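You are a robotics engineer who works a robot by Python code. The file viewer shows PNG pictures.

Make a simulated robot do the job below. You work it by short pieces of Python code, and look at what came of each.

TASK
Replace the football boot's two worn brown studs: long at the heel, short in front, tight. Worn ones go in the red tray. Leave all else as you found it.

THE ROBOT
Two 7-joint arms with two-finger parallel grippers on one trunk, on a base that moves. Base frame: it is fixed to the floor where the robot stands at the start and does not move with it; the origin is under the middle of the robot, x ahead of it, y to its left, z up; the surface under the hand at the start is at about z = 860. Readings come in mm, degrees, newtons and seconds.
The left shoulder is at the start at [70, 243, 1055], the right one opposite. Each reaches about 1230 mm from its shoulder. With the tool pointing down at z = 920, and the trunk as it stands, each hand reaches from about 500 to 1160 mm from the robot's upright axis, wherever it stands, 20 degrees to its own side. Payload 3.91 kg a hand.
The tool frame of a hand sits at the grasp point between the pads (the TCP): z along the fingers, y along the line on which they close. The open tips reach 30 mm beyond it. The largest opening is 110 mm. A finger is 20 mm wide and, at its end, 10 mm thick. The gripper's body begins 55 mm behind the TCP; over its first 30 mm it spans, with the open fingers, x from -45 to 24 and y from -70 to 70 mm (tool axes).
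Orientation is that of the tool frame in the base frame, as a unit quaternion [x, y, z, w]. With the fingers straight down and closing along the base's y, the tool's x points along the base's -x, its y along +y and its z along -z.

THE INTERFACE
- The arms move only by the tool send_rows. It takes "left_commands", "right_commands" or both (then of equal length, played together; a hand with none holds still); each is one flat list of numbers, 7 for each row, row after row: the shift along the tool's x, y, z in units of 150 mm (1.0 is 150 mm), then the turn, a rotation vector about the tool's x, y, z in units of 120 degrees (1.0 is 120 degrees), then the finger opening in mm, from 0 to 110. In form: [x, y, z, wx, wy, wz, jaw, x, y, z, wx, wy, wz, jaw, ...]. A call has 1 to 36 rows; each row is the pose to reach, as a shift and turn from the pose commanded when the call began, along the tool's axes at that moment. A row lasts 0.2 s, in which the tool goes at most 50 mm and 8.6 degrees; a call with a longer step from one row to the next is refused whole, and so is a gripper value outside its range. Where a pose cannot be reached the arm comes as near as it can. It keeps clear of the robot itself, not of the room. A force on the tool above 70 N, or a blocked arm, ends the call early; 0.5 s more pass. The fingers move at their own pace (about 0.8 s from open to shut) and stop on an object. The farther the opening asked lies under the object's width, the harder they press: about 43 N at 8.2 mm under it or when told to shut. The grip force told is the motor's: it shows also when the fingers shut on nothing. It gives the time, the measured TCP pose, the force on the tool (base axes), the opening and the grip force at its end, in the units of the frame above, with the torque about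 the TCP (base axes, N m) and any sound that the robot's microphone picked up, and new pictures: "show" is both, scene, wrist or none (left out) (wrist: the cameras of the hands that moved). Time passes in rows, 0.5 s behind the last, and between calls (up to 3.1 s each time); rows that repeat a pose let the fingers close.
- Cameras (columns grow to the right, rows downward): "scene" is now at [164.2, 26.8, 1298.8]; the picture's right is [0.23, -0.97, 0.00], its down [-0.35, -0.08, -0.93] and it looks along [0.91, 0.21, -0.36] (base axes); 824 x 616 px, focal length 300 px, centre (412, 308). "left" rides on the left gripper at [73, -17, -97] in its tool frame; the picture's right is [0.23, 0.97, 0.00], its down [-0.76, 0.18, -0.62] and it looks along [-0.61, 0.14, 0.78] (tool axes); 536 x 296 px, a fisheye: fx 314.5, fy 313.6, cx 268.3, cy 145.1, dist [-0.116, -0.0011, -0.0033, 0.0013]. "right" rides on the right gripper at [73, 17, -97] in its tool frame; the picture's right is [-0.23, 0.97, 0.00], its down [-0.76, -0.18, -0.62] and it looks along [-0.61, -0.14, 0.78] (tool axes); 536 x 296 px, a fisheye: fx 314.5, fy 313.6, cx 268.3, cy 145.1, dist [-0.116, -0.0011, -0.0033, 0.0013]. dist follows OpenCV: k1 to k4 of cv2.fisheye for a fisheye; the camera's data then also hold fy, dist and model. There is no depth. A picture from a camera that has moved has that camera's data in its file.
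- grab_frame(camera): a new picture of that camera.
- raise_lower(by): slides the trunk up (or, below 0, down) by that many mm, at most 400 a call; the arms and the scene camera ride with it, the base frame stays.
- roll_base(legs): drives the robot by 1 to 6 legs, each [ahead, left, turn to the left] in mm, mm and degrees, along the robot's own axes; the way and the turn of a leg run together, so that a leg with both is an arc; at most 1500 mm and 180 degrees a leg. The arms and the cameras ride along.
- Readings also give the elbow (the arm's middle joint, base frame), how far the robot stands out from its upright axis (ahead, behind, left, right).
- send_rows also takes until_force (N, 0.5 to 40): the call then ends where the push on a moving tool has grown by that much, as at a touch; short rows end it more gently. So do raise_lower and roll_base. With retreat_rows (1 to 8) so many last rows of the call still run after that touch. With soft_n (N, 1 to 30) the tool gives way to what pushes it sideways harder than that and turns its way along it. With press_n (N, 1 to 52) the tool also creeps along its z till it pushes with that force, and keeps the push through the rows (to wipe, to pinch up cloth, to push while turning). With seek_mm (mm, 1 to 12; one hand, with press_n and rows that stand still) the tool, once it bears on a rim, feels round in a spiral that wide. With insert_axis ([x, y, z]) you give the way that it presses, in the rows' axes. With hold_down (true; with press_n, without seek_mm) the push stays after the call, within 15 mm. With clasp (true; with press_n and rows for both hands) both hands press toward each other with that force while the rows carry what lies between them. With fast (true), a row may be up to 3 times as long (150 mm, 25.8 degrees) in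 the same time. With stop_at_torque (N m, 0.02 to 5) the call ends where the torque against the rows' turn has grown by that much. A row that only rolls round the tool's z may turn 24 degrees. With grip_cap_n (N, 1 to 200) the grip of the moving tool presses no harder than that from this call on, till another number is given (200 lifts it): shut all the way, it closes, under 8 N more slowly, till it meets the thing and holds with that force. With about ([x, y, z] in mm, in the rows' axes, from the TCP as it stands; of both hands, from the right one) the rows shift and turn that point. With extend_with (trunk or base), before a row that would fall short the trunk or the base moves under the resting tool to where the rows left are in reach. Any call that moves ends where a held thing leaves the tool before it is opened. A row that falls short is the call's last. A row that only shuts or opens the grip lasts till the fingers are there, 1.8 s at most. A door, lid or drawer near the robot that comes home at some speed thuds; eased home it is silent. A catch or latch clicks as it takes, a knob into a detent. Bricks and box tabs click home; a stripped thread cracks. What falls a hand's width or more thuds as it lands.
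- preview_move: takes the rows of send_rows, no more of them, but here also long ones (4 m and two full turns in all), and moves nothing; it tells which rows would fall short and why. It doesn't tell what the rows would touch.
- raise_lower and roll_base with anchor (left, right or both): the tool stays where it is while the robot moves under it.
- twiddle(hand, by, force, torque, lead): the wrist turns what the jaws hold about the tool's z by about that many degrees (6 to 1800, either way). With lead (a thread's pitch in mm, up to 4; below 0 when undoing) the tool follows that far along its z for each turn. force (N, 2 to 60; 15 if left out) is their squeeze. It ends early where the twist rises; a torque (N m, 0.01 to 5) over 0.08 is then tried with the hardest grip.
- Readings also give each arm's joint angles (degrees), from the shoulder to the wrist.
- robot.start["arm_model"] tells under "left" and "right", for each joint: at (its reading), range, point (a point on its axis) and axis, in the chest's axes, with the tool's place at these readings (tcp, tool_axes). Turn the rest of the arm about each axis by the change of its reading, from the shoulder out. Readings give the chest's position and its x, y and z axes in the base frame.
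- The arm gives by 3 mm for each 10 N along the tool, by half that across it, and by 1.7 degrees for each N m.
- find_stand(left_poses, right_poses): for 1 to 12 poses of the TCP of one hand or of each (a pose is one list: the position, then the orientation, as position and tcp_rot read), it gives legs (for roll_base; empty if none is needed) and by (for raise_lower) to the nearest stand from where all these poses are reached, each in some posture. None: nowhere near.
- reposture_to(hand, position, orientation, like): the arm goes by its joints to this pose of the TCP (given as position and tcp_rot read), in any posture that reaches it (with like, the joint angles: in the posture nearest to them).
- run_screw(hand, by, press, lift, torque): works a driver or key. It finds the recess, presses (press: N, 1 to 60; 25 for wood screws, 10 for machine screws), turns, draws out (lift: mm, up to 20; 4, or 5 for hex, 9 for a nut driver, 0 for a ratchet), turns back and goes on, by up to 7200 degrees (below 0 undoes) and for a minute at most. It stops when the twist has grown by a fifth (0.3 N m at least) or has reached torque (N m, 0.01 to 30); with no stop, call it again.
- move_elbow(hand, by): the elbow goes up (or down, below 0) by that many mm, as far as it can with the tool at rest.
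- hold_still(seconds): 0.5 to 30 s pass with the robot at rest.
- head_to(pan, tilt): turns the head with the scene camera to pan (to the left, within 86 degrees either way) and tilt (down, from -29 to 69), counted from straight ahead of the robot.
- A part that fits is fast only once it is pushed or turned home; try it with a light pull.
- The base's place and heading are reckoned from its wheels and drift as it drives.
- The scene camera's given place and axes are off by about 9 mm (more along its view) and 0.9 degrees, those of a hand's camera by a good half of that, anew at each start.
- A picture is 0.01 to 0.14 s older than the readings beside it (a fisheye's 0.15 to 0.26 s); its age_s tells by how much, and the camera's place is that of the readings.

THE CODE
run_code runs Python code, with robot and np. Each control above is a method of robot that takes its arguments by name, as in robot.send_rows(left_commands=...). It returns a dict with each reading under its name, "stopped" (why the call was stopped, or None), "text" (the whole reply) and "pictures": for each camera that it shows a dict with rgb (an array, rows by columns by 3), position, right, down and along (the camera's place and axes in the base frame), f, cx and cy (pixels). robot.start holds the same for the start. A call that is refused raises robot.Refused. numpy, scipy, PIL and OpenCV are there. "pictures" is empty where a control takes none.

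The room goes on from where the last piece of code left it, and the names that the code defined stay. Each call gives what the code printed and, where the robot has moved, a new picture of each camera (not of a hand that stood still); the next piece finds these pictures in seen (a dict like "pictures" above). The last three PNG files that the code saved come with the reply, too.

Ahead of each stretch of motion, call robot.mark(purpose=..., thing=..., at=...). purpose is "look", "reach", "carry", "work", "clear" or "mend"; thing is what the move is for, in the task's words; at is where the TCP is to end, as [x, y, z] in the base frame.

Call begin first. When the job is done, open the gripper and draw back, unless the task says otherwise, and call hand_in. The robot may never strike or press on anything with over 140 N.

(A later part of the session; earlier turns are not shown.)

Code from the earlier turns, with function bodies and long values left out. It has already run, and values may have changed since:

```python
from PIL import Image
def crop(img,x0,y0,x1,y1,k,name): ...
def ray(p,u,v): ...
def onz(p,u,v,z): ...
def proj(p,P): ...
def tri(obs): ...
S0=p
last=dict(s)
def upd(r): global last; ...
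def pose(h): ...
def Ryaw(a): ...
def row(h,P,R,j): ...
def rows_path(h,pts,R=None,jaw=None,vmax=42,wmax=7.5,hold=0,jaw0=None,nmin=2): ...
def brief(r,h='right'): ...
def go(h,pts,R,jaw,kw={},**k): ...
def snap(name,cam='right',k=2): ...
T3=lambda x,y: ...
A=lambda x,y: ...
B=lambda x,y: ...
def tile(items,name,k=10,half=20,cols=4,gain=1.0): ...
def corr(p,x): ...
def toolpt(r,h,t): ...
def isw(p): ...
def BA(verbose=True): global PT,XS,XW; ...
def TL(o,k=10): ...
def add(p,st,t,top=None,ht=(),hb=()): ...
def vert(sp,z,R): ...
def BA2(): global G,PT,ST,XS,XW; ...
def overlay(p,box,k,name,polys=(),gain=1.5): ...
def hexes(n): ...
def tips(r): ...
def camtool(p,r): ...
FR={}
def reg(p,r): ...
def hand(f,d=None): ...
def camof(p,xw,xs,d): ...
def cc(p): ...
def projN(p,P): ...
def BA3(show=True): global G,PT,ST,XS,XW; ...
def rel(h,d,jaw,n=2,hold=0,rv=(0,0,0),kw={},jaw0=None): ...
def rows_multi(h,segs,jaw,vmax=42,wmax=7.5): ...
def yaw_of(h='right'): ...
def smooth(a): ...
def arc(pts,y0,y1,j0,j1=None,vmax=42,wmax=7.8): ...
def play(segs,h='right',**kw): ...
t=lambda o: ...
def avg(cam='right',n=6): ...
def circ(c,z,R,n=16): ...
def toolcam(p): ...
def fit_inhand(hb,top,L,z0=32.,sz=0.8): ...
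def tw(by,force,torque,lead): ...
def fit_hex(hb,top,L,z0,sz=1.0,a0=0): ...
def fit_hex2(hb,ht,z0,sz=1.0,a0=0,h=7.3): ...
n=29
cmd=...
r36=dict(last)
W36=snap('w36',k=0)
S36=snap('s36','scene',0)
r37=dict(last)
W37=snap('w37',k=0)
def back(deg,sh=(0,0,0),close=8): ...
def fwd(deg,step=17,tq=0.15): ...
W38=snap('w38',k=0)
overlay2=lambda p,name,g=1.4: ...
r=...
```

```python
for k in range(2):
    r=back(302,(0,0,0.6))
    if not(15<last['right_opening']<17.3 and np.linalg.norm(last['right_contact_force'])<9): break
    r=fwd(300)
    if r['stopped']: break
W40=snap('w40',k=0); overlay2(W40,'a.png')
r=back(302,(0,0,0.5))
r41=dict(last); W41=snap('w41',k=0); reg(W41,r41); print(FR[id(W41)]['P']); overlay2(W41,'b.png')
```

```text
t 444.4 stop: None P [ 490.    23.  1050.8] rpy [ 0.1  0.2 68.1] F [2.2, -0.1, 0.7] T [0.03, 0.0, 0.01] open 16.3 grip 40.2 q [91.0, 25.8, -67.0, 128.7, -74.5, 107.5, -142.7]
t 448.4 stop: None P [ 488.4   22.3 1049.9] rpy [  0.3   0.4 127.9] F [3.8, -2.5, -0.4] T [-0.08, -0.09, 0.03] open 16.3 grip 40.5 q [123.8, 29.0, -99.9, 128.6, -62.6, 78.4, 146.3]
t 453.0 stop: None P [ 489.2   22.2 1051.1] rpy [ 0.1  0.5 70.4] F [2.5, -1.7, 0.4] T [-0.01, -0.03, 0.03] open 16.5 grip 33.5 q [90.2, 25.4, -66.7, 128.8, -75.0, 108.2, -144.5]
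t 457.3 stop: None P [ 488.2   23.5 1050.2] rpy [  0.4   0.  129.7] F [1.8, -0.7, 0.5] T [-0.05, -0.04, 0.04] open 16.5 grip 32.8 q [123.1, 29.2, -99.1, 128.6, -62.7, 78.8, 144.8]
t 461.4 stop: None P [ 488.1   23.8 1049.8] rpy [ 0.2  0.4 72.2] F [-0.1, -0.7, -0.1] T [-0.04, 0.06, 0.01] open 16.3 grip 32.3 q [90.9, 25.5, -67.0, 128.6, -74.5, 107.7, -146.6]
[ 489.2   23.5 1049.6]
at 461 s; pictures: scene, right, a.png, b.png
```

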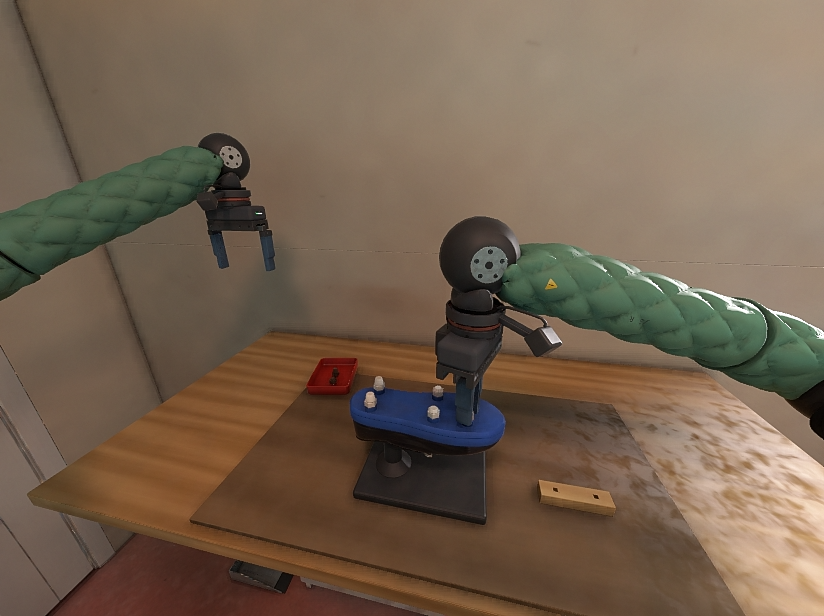

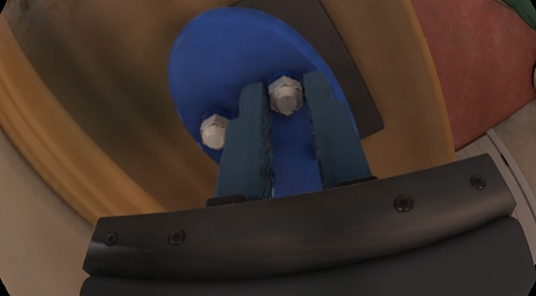

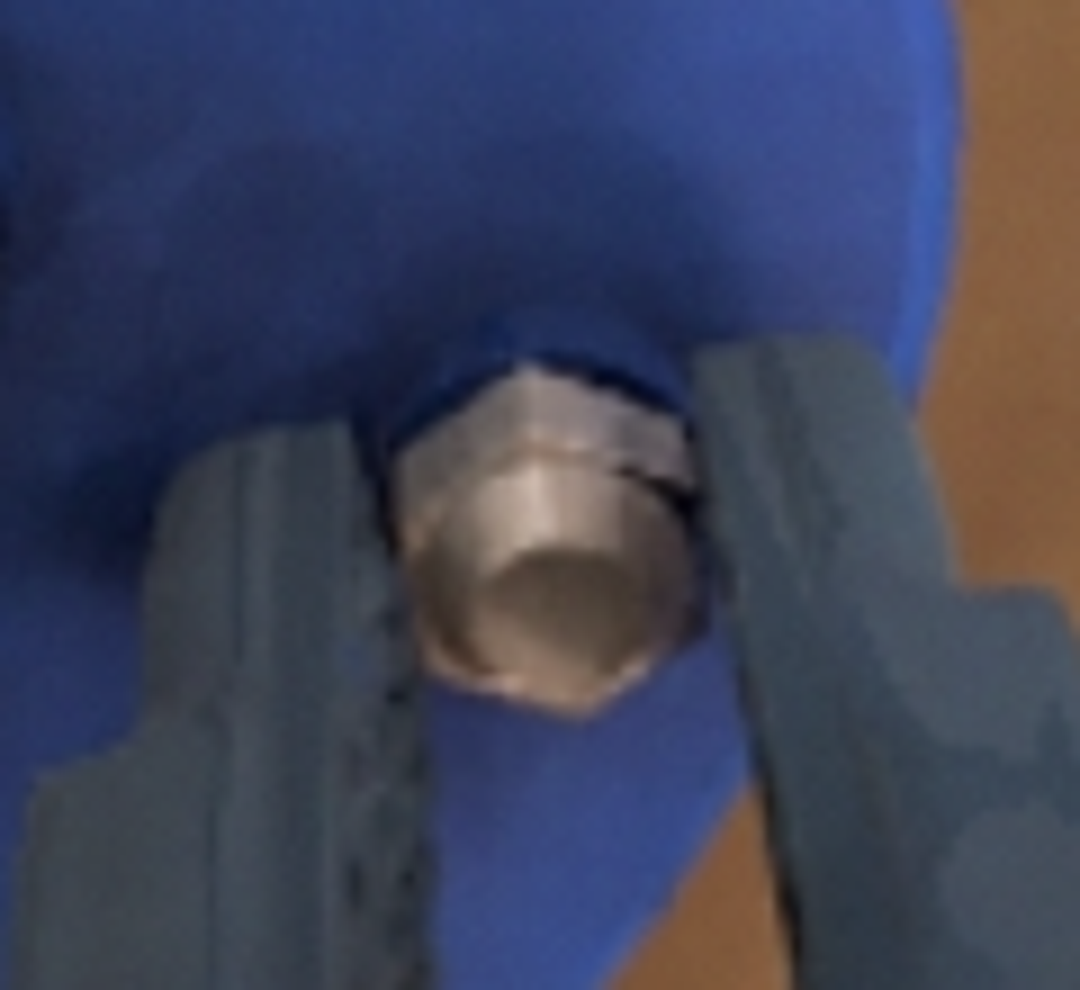

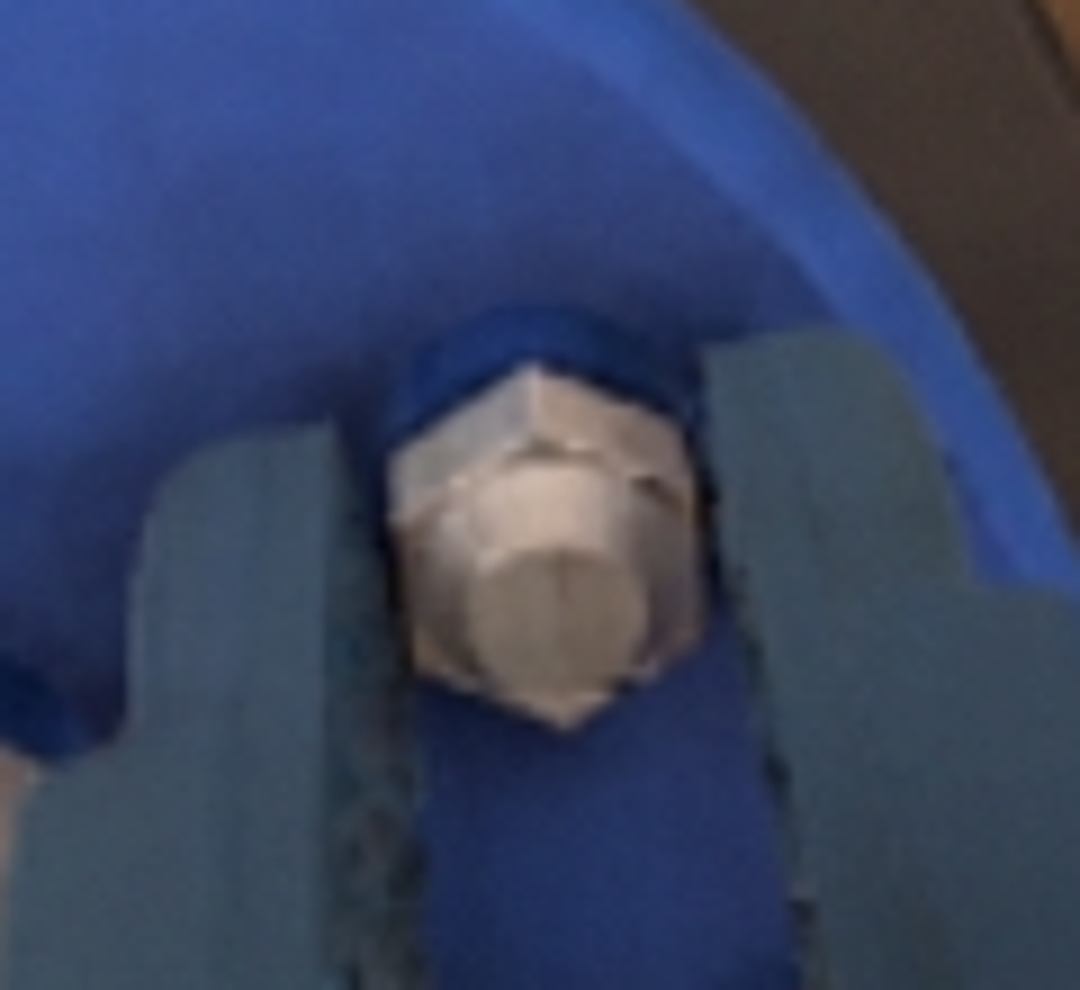

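```python
r=rel('right',(0,0,-1.2),8,n=1)
r=tw(540,20,0.7,0.9)
r42=dict(last); W42=snap('w42',k=0); reg(W42,r42); print(FR[id(W42)]['P']); overlay2(W42,'a.png')
S42=snap('s42','scene',0); reg(S42,r42); overlay(S42,(438,385,498,445),16,'b.png',[])
```

```text
t 462.1 stop: None P [ 488.1   23.8 1049.8] rpy [ 0.1  0.2 72.2] F [-1.4, -0.3, 4.5] T [0.02, 0.12, -0.02] open 16.3 grip 31.6 q [91.6, 26.0, -68.3, 128.7, -74.6, 106.5, -147.0]
t 488.7 stop: it turns too hard, or the strokes slip, at about 0.68 N m P [ 488.1   22.7 1048.4] rpy [  0.1   0.1 122.1] F [-0.1, -0.4, -0.1] T [-0.01, 0.0, -0.03] open 27.2 grip 0.0 q [108.0, 29.6, -84.6, 128.9, -69.2, 91.1, 158.1]
['time_s: 488.7', 'right_mean force: [-0.24, -0.26, 0.33]', 'right_elbow: [532.6, -477.5, 1221.0]', 'fingers rolled: 450.0', 'strokes: 4', 'stopped: it turns too hard, or the strokes slip, at about 0.68 N m']
[ 488.7   22.8 1048.9]
at 489 s; pictures: scene, right, a.png, b.png
```

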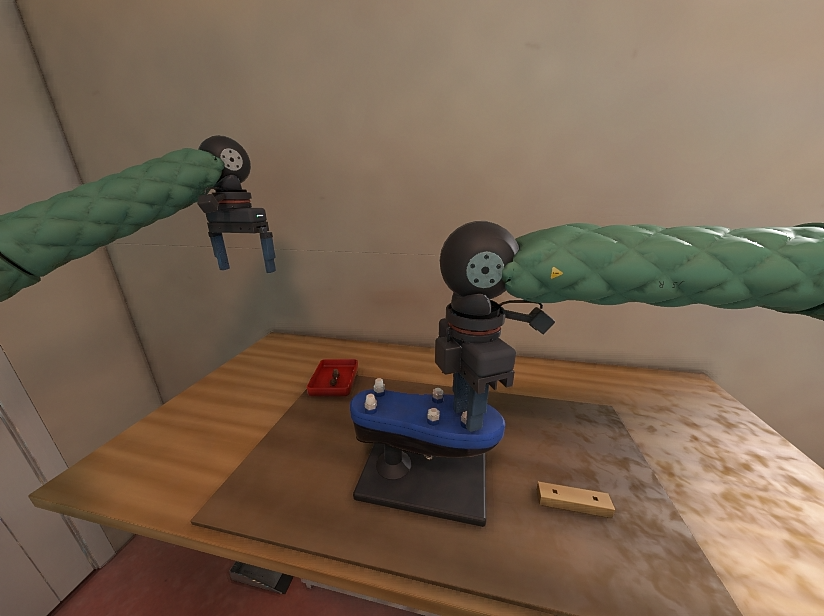

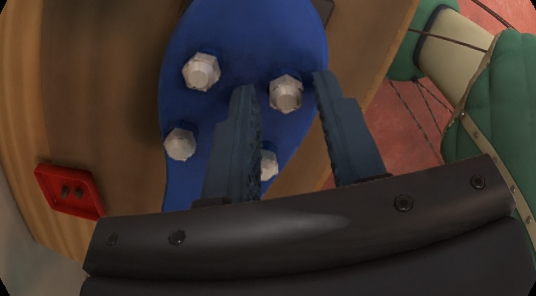

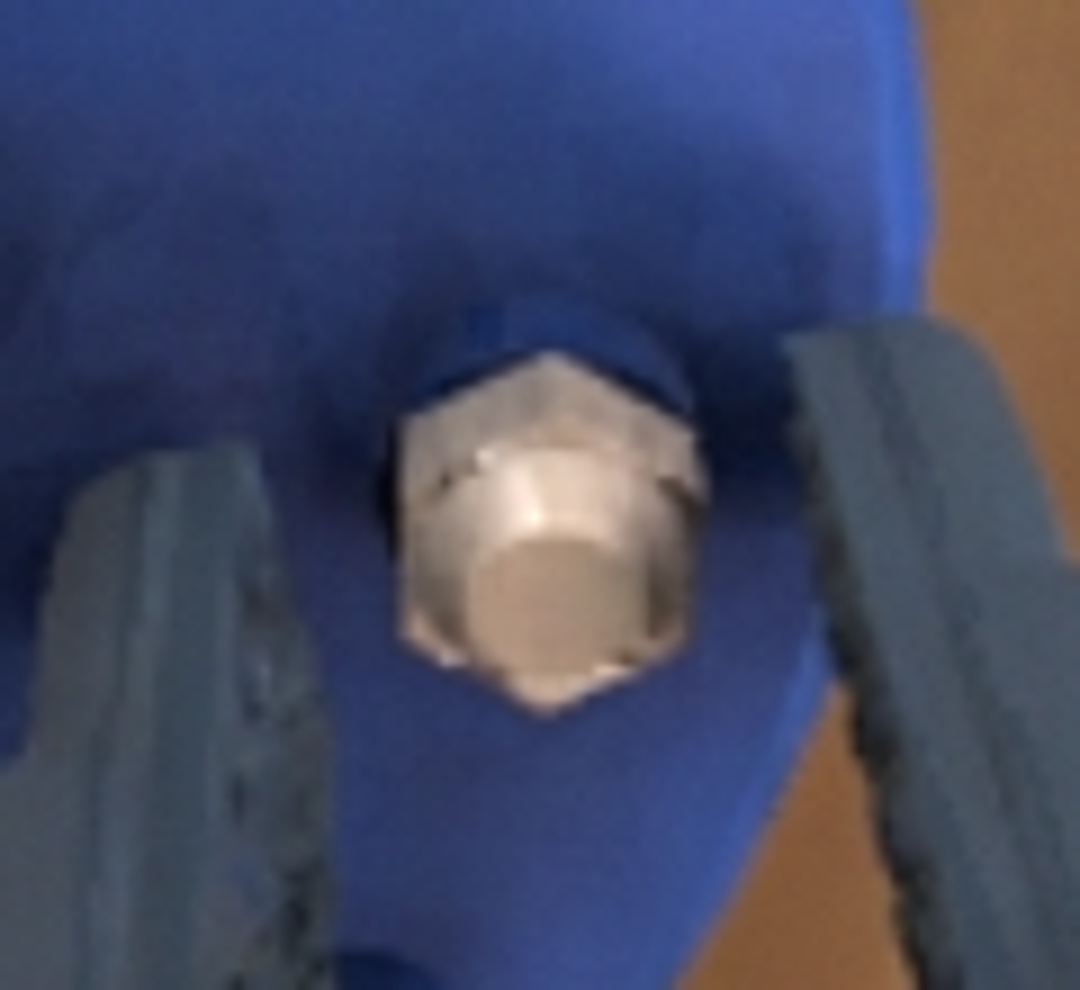

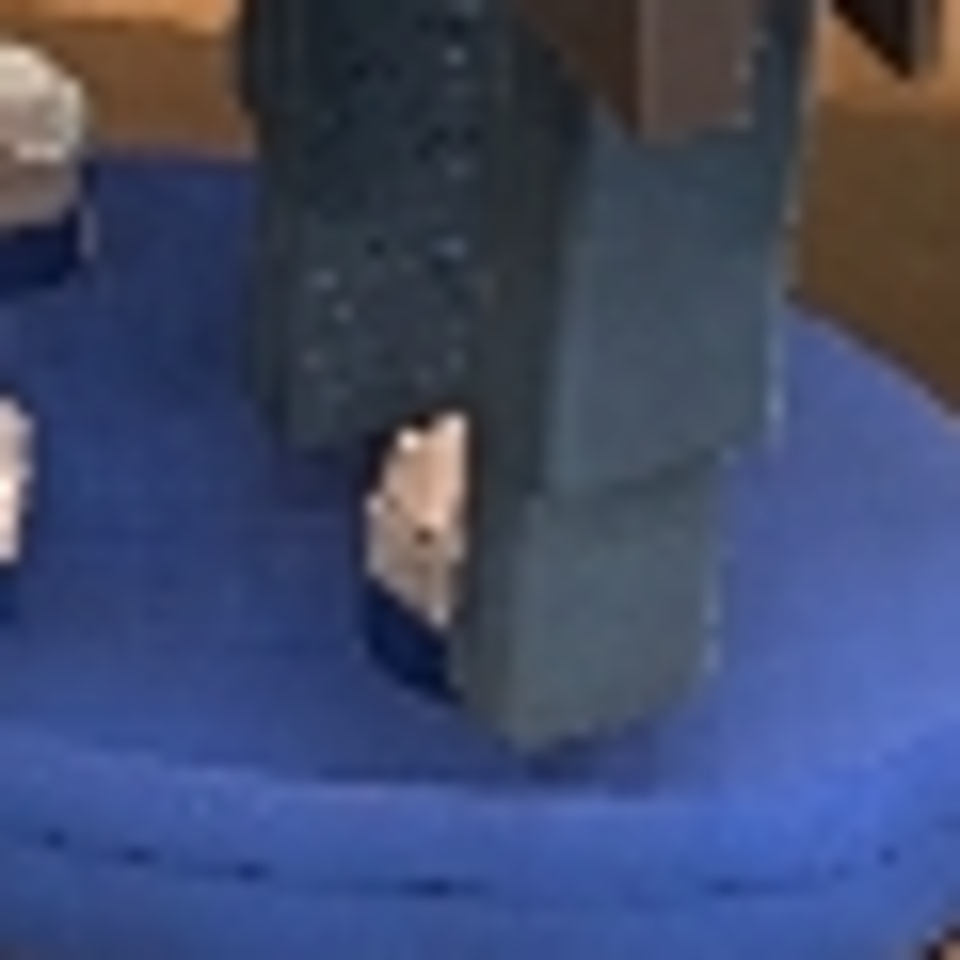

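```python
P,R=pose('right'); y=yaw_of()-360
robot.mark(purpose='clear',thing='football boot',at=[540,-80,1170])
segs=[(P+[0,0,8],R,28),(P+[0,0,22],R,28)]+arc([P+[0,0,22],P+[4,-6,60],(540,-80,1170)],y,-180,30,80,vmax=35)
print(len(segs),robot.preview_move(right_commands=rows_multi('right',segs,None))['text'])
r=play(segs)
SF=avg('scene'); WF=snap('wf',k=3)
im=Image.new('RGB',(1400,1520))
for i,p_ in enumerate([S0,SF]):
    im.paste(Image.fromarray(np.clip(p_['rgb']*1.2,0,255).astype(np.uint8)).crop((290,340,640,530)).resize((1400,760),Image.BICUBIC),(0,760*i))
im.save('a.png')
crop(np.clip(SF['rgb']*1.2,0,255),345,365,505,445,9,'b.png')
```

```text
12 every row is in reach
t 491.5 stop: None P [ 541.5  -79.8 1170.7] rpy [ -0.3  -0.3 179.9] F [-0.2, -0.5, -0.3] T [-0.02, -0.02, 0.04] open 79.9 grip 0.0 q [110.8, 40.0, -76.4, 121.9, -61.5, 103.1, 87.3]
elbow [475.5, -562.5, 1229.4] []
at 491 s; pictures: scene, right, wf.png, a.png, b.png
```

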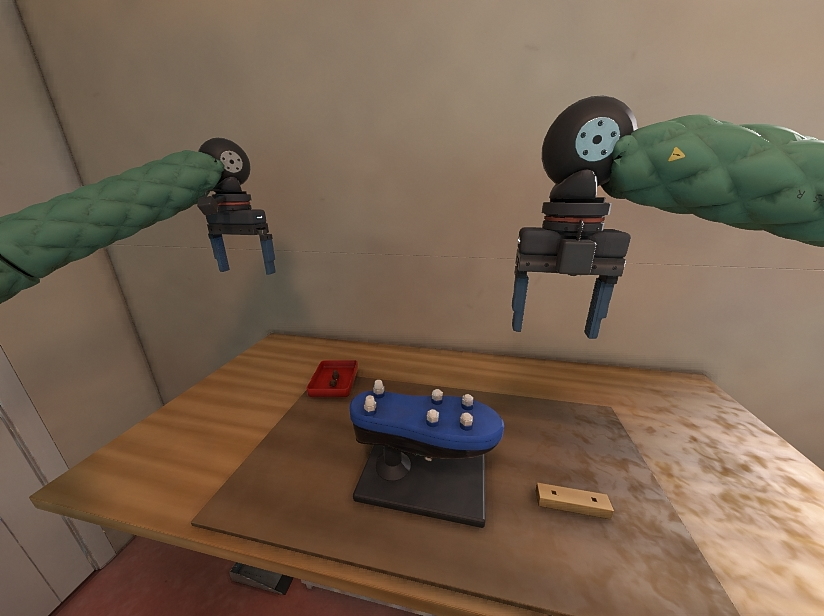

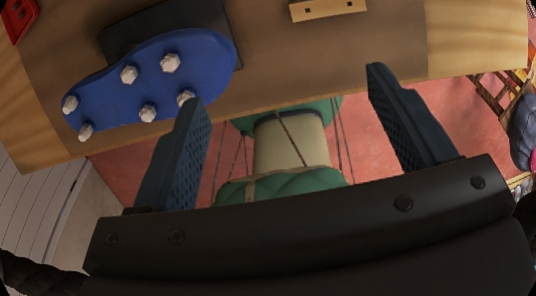

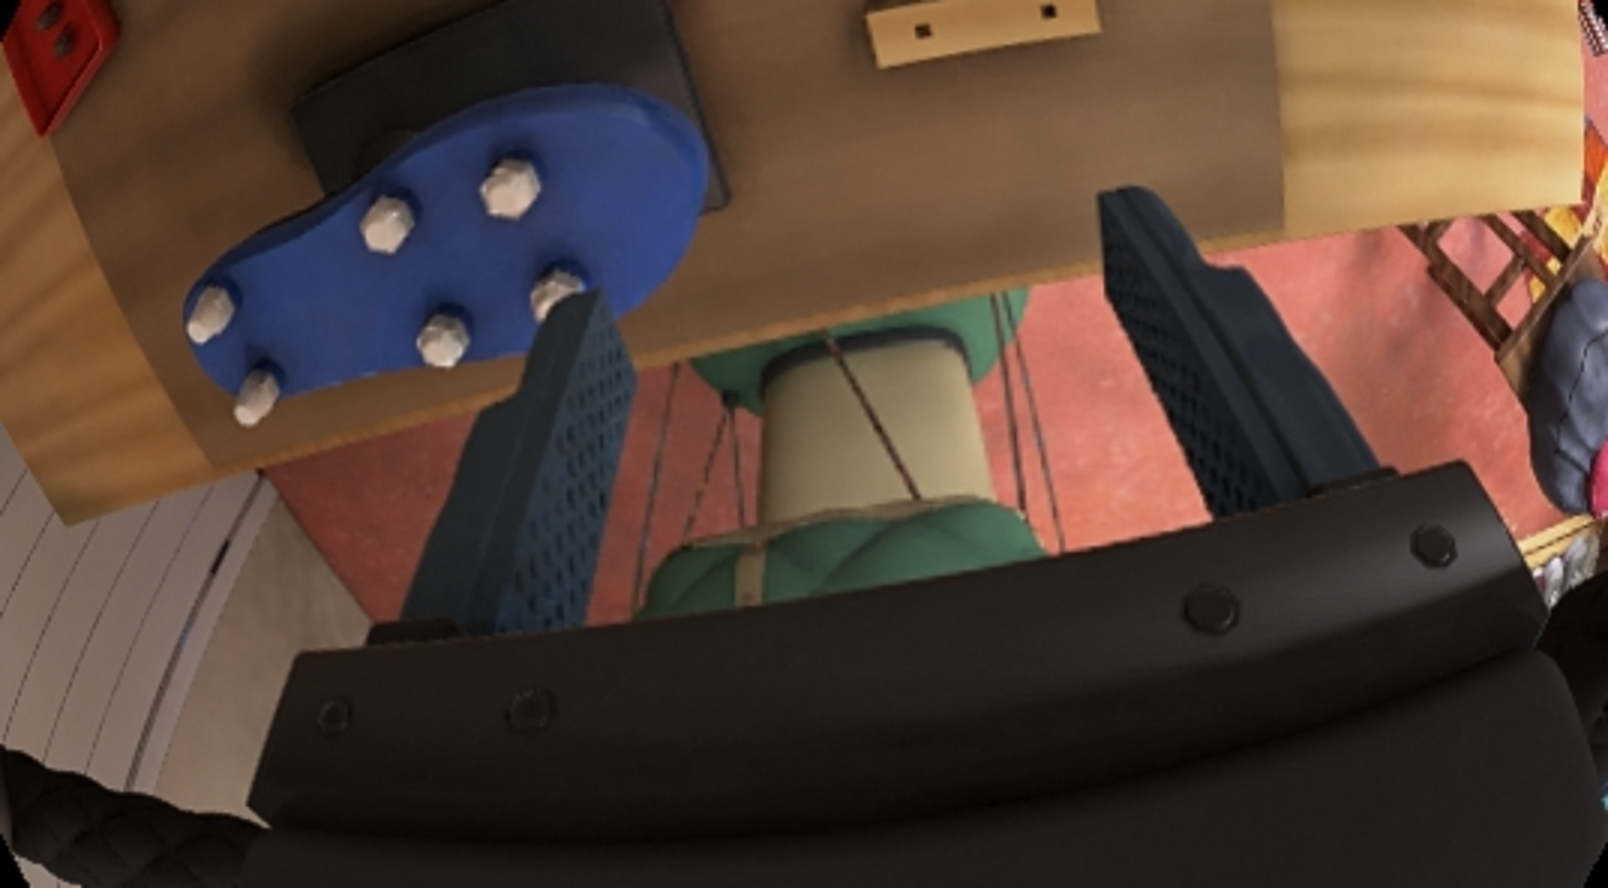

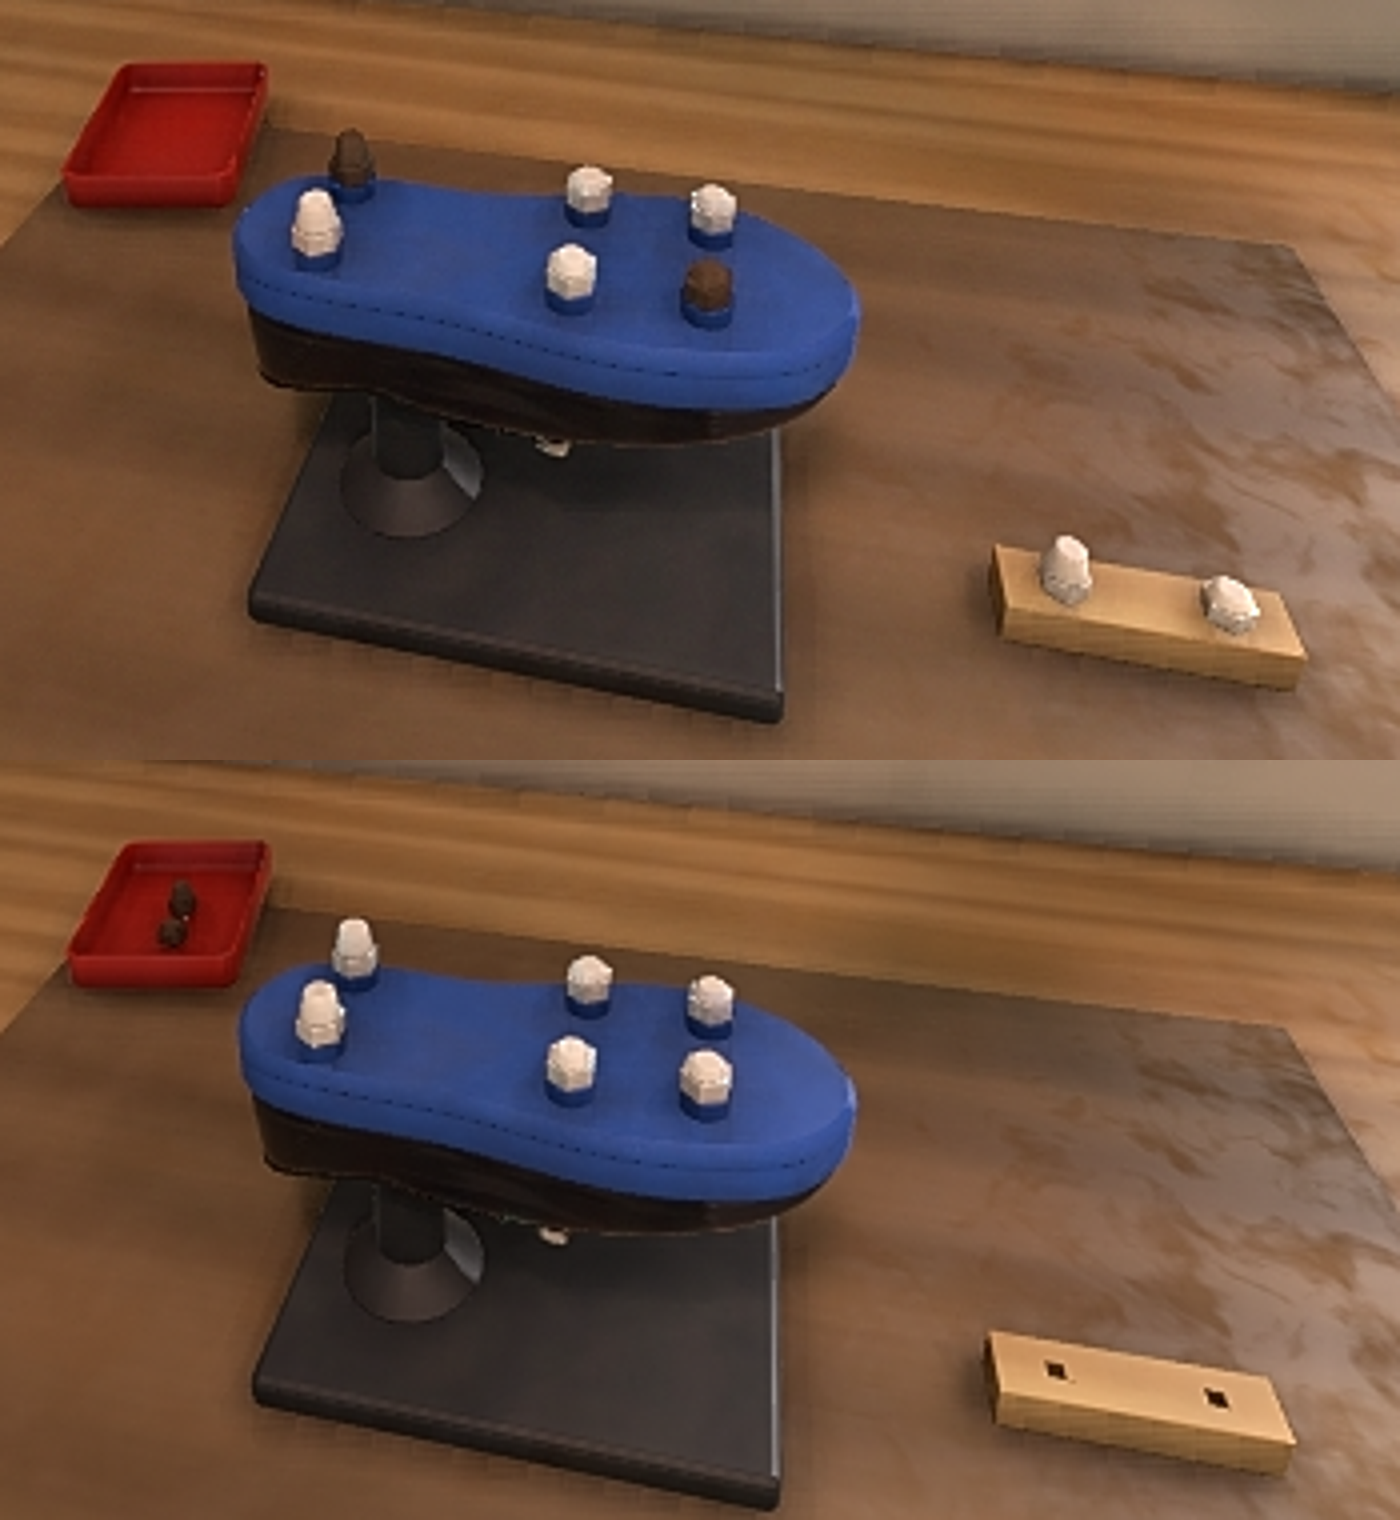

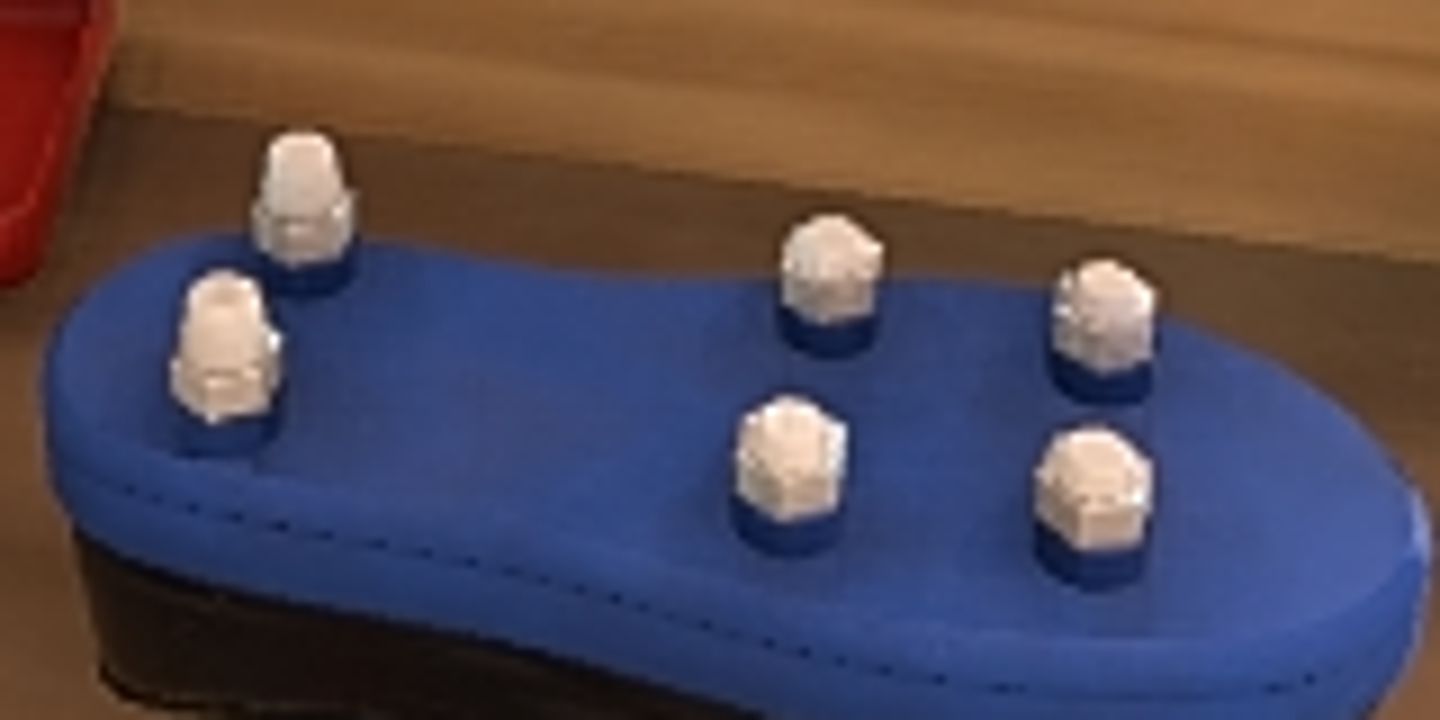

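Request:
hand_in()

```text
Handed in.
```

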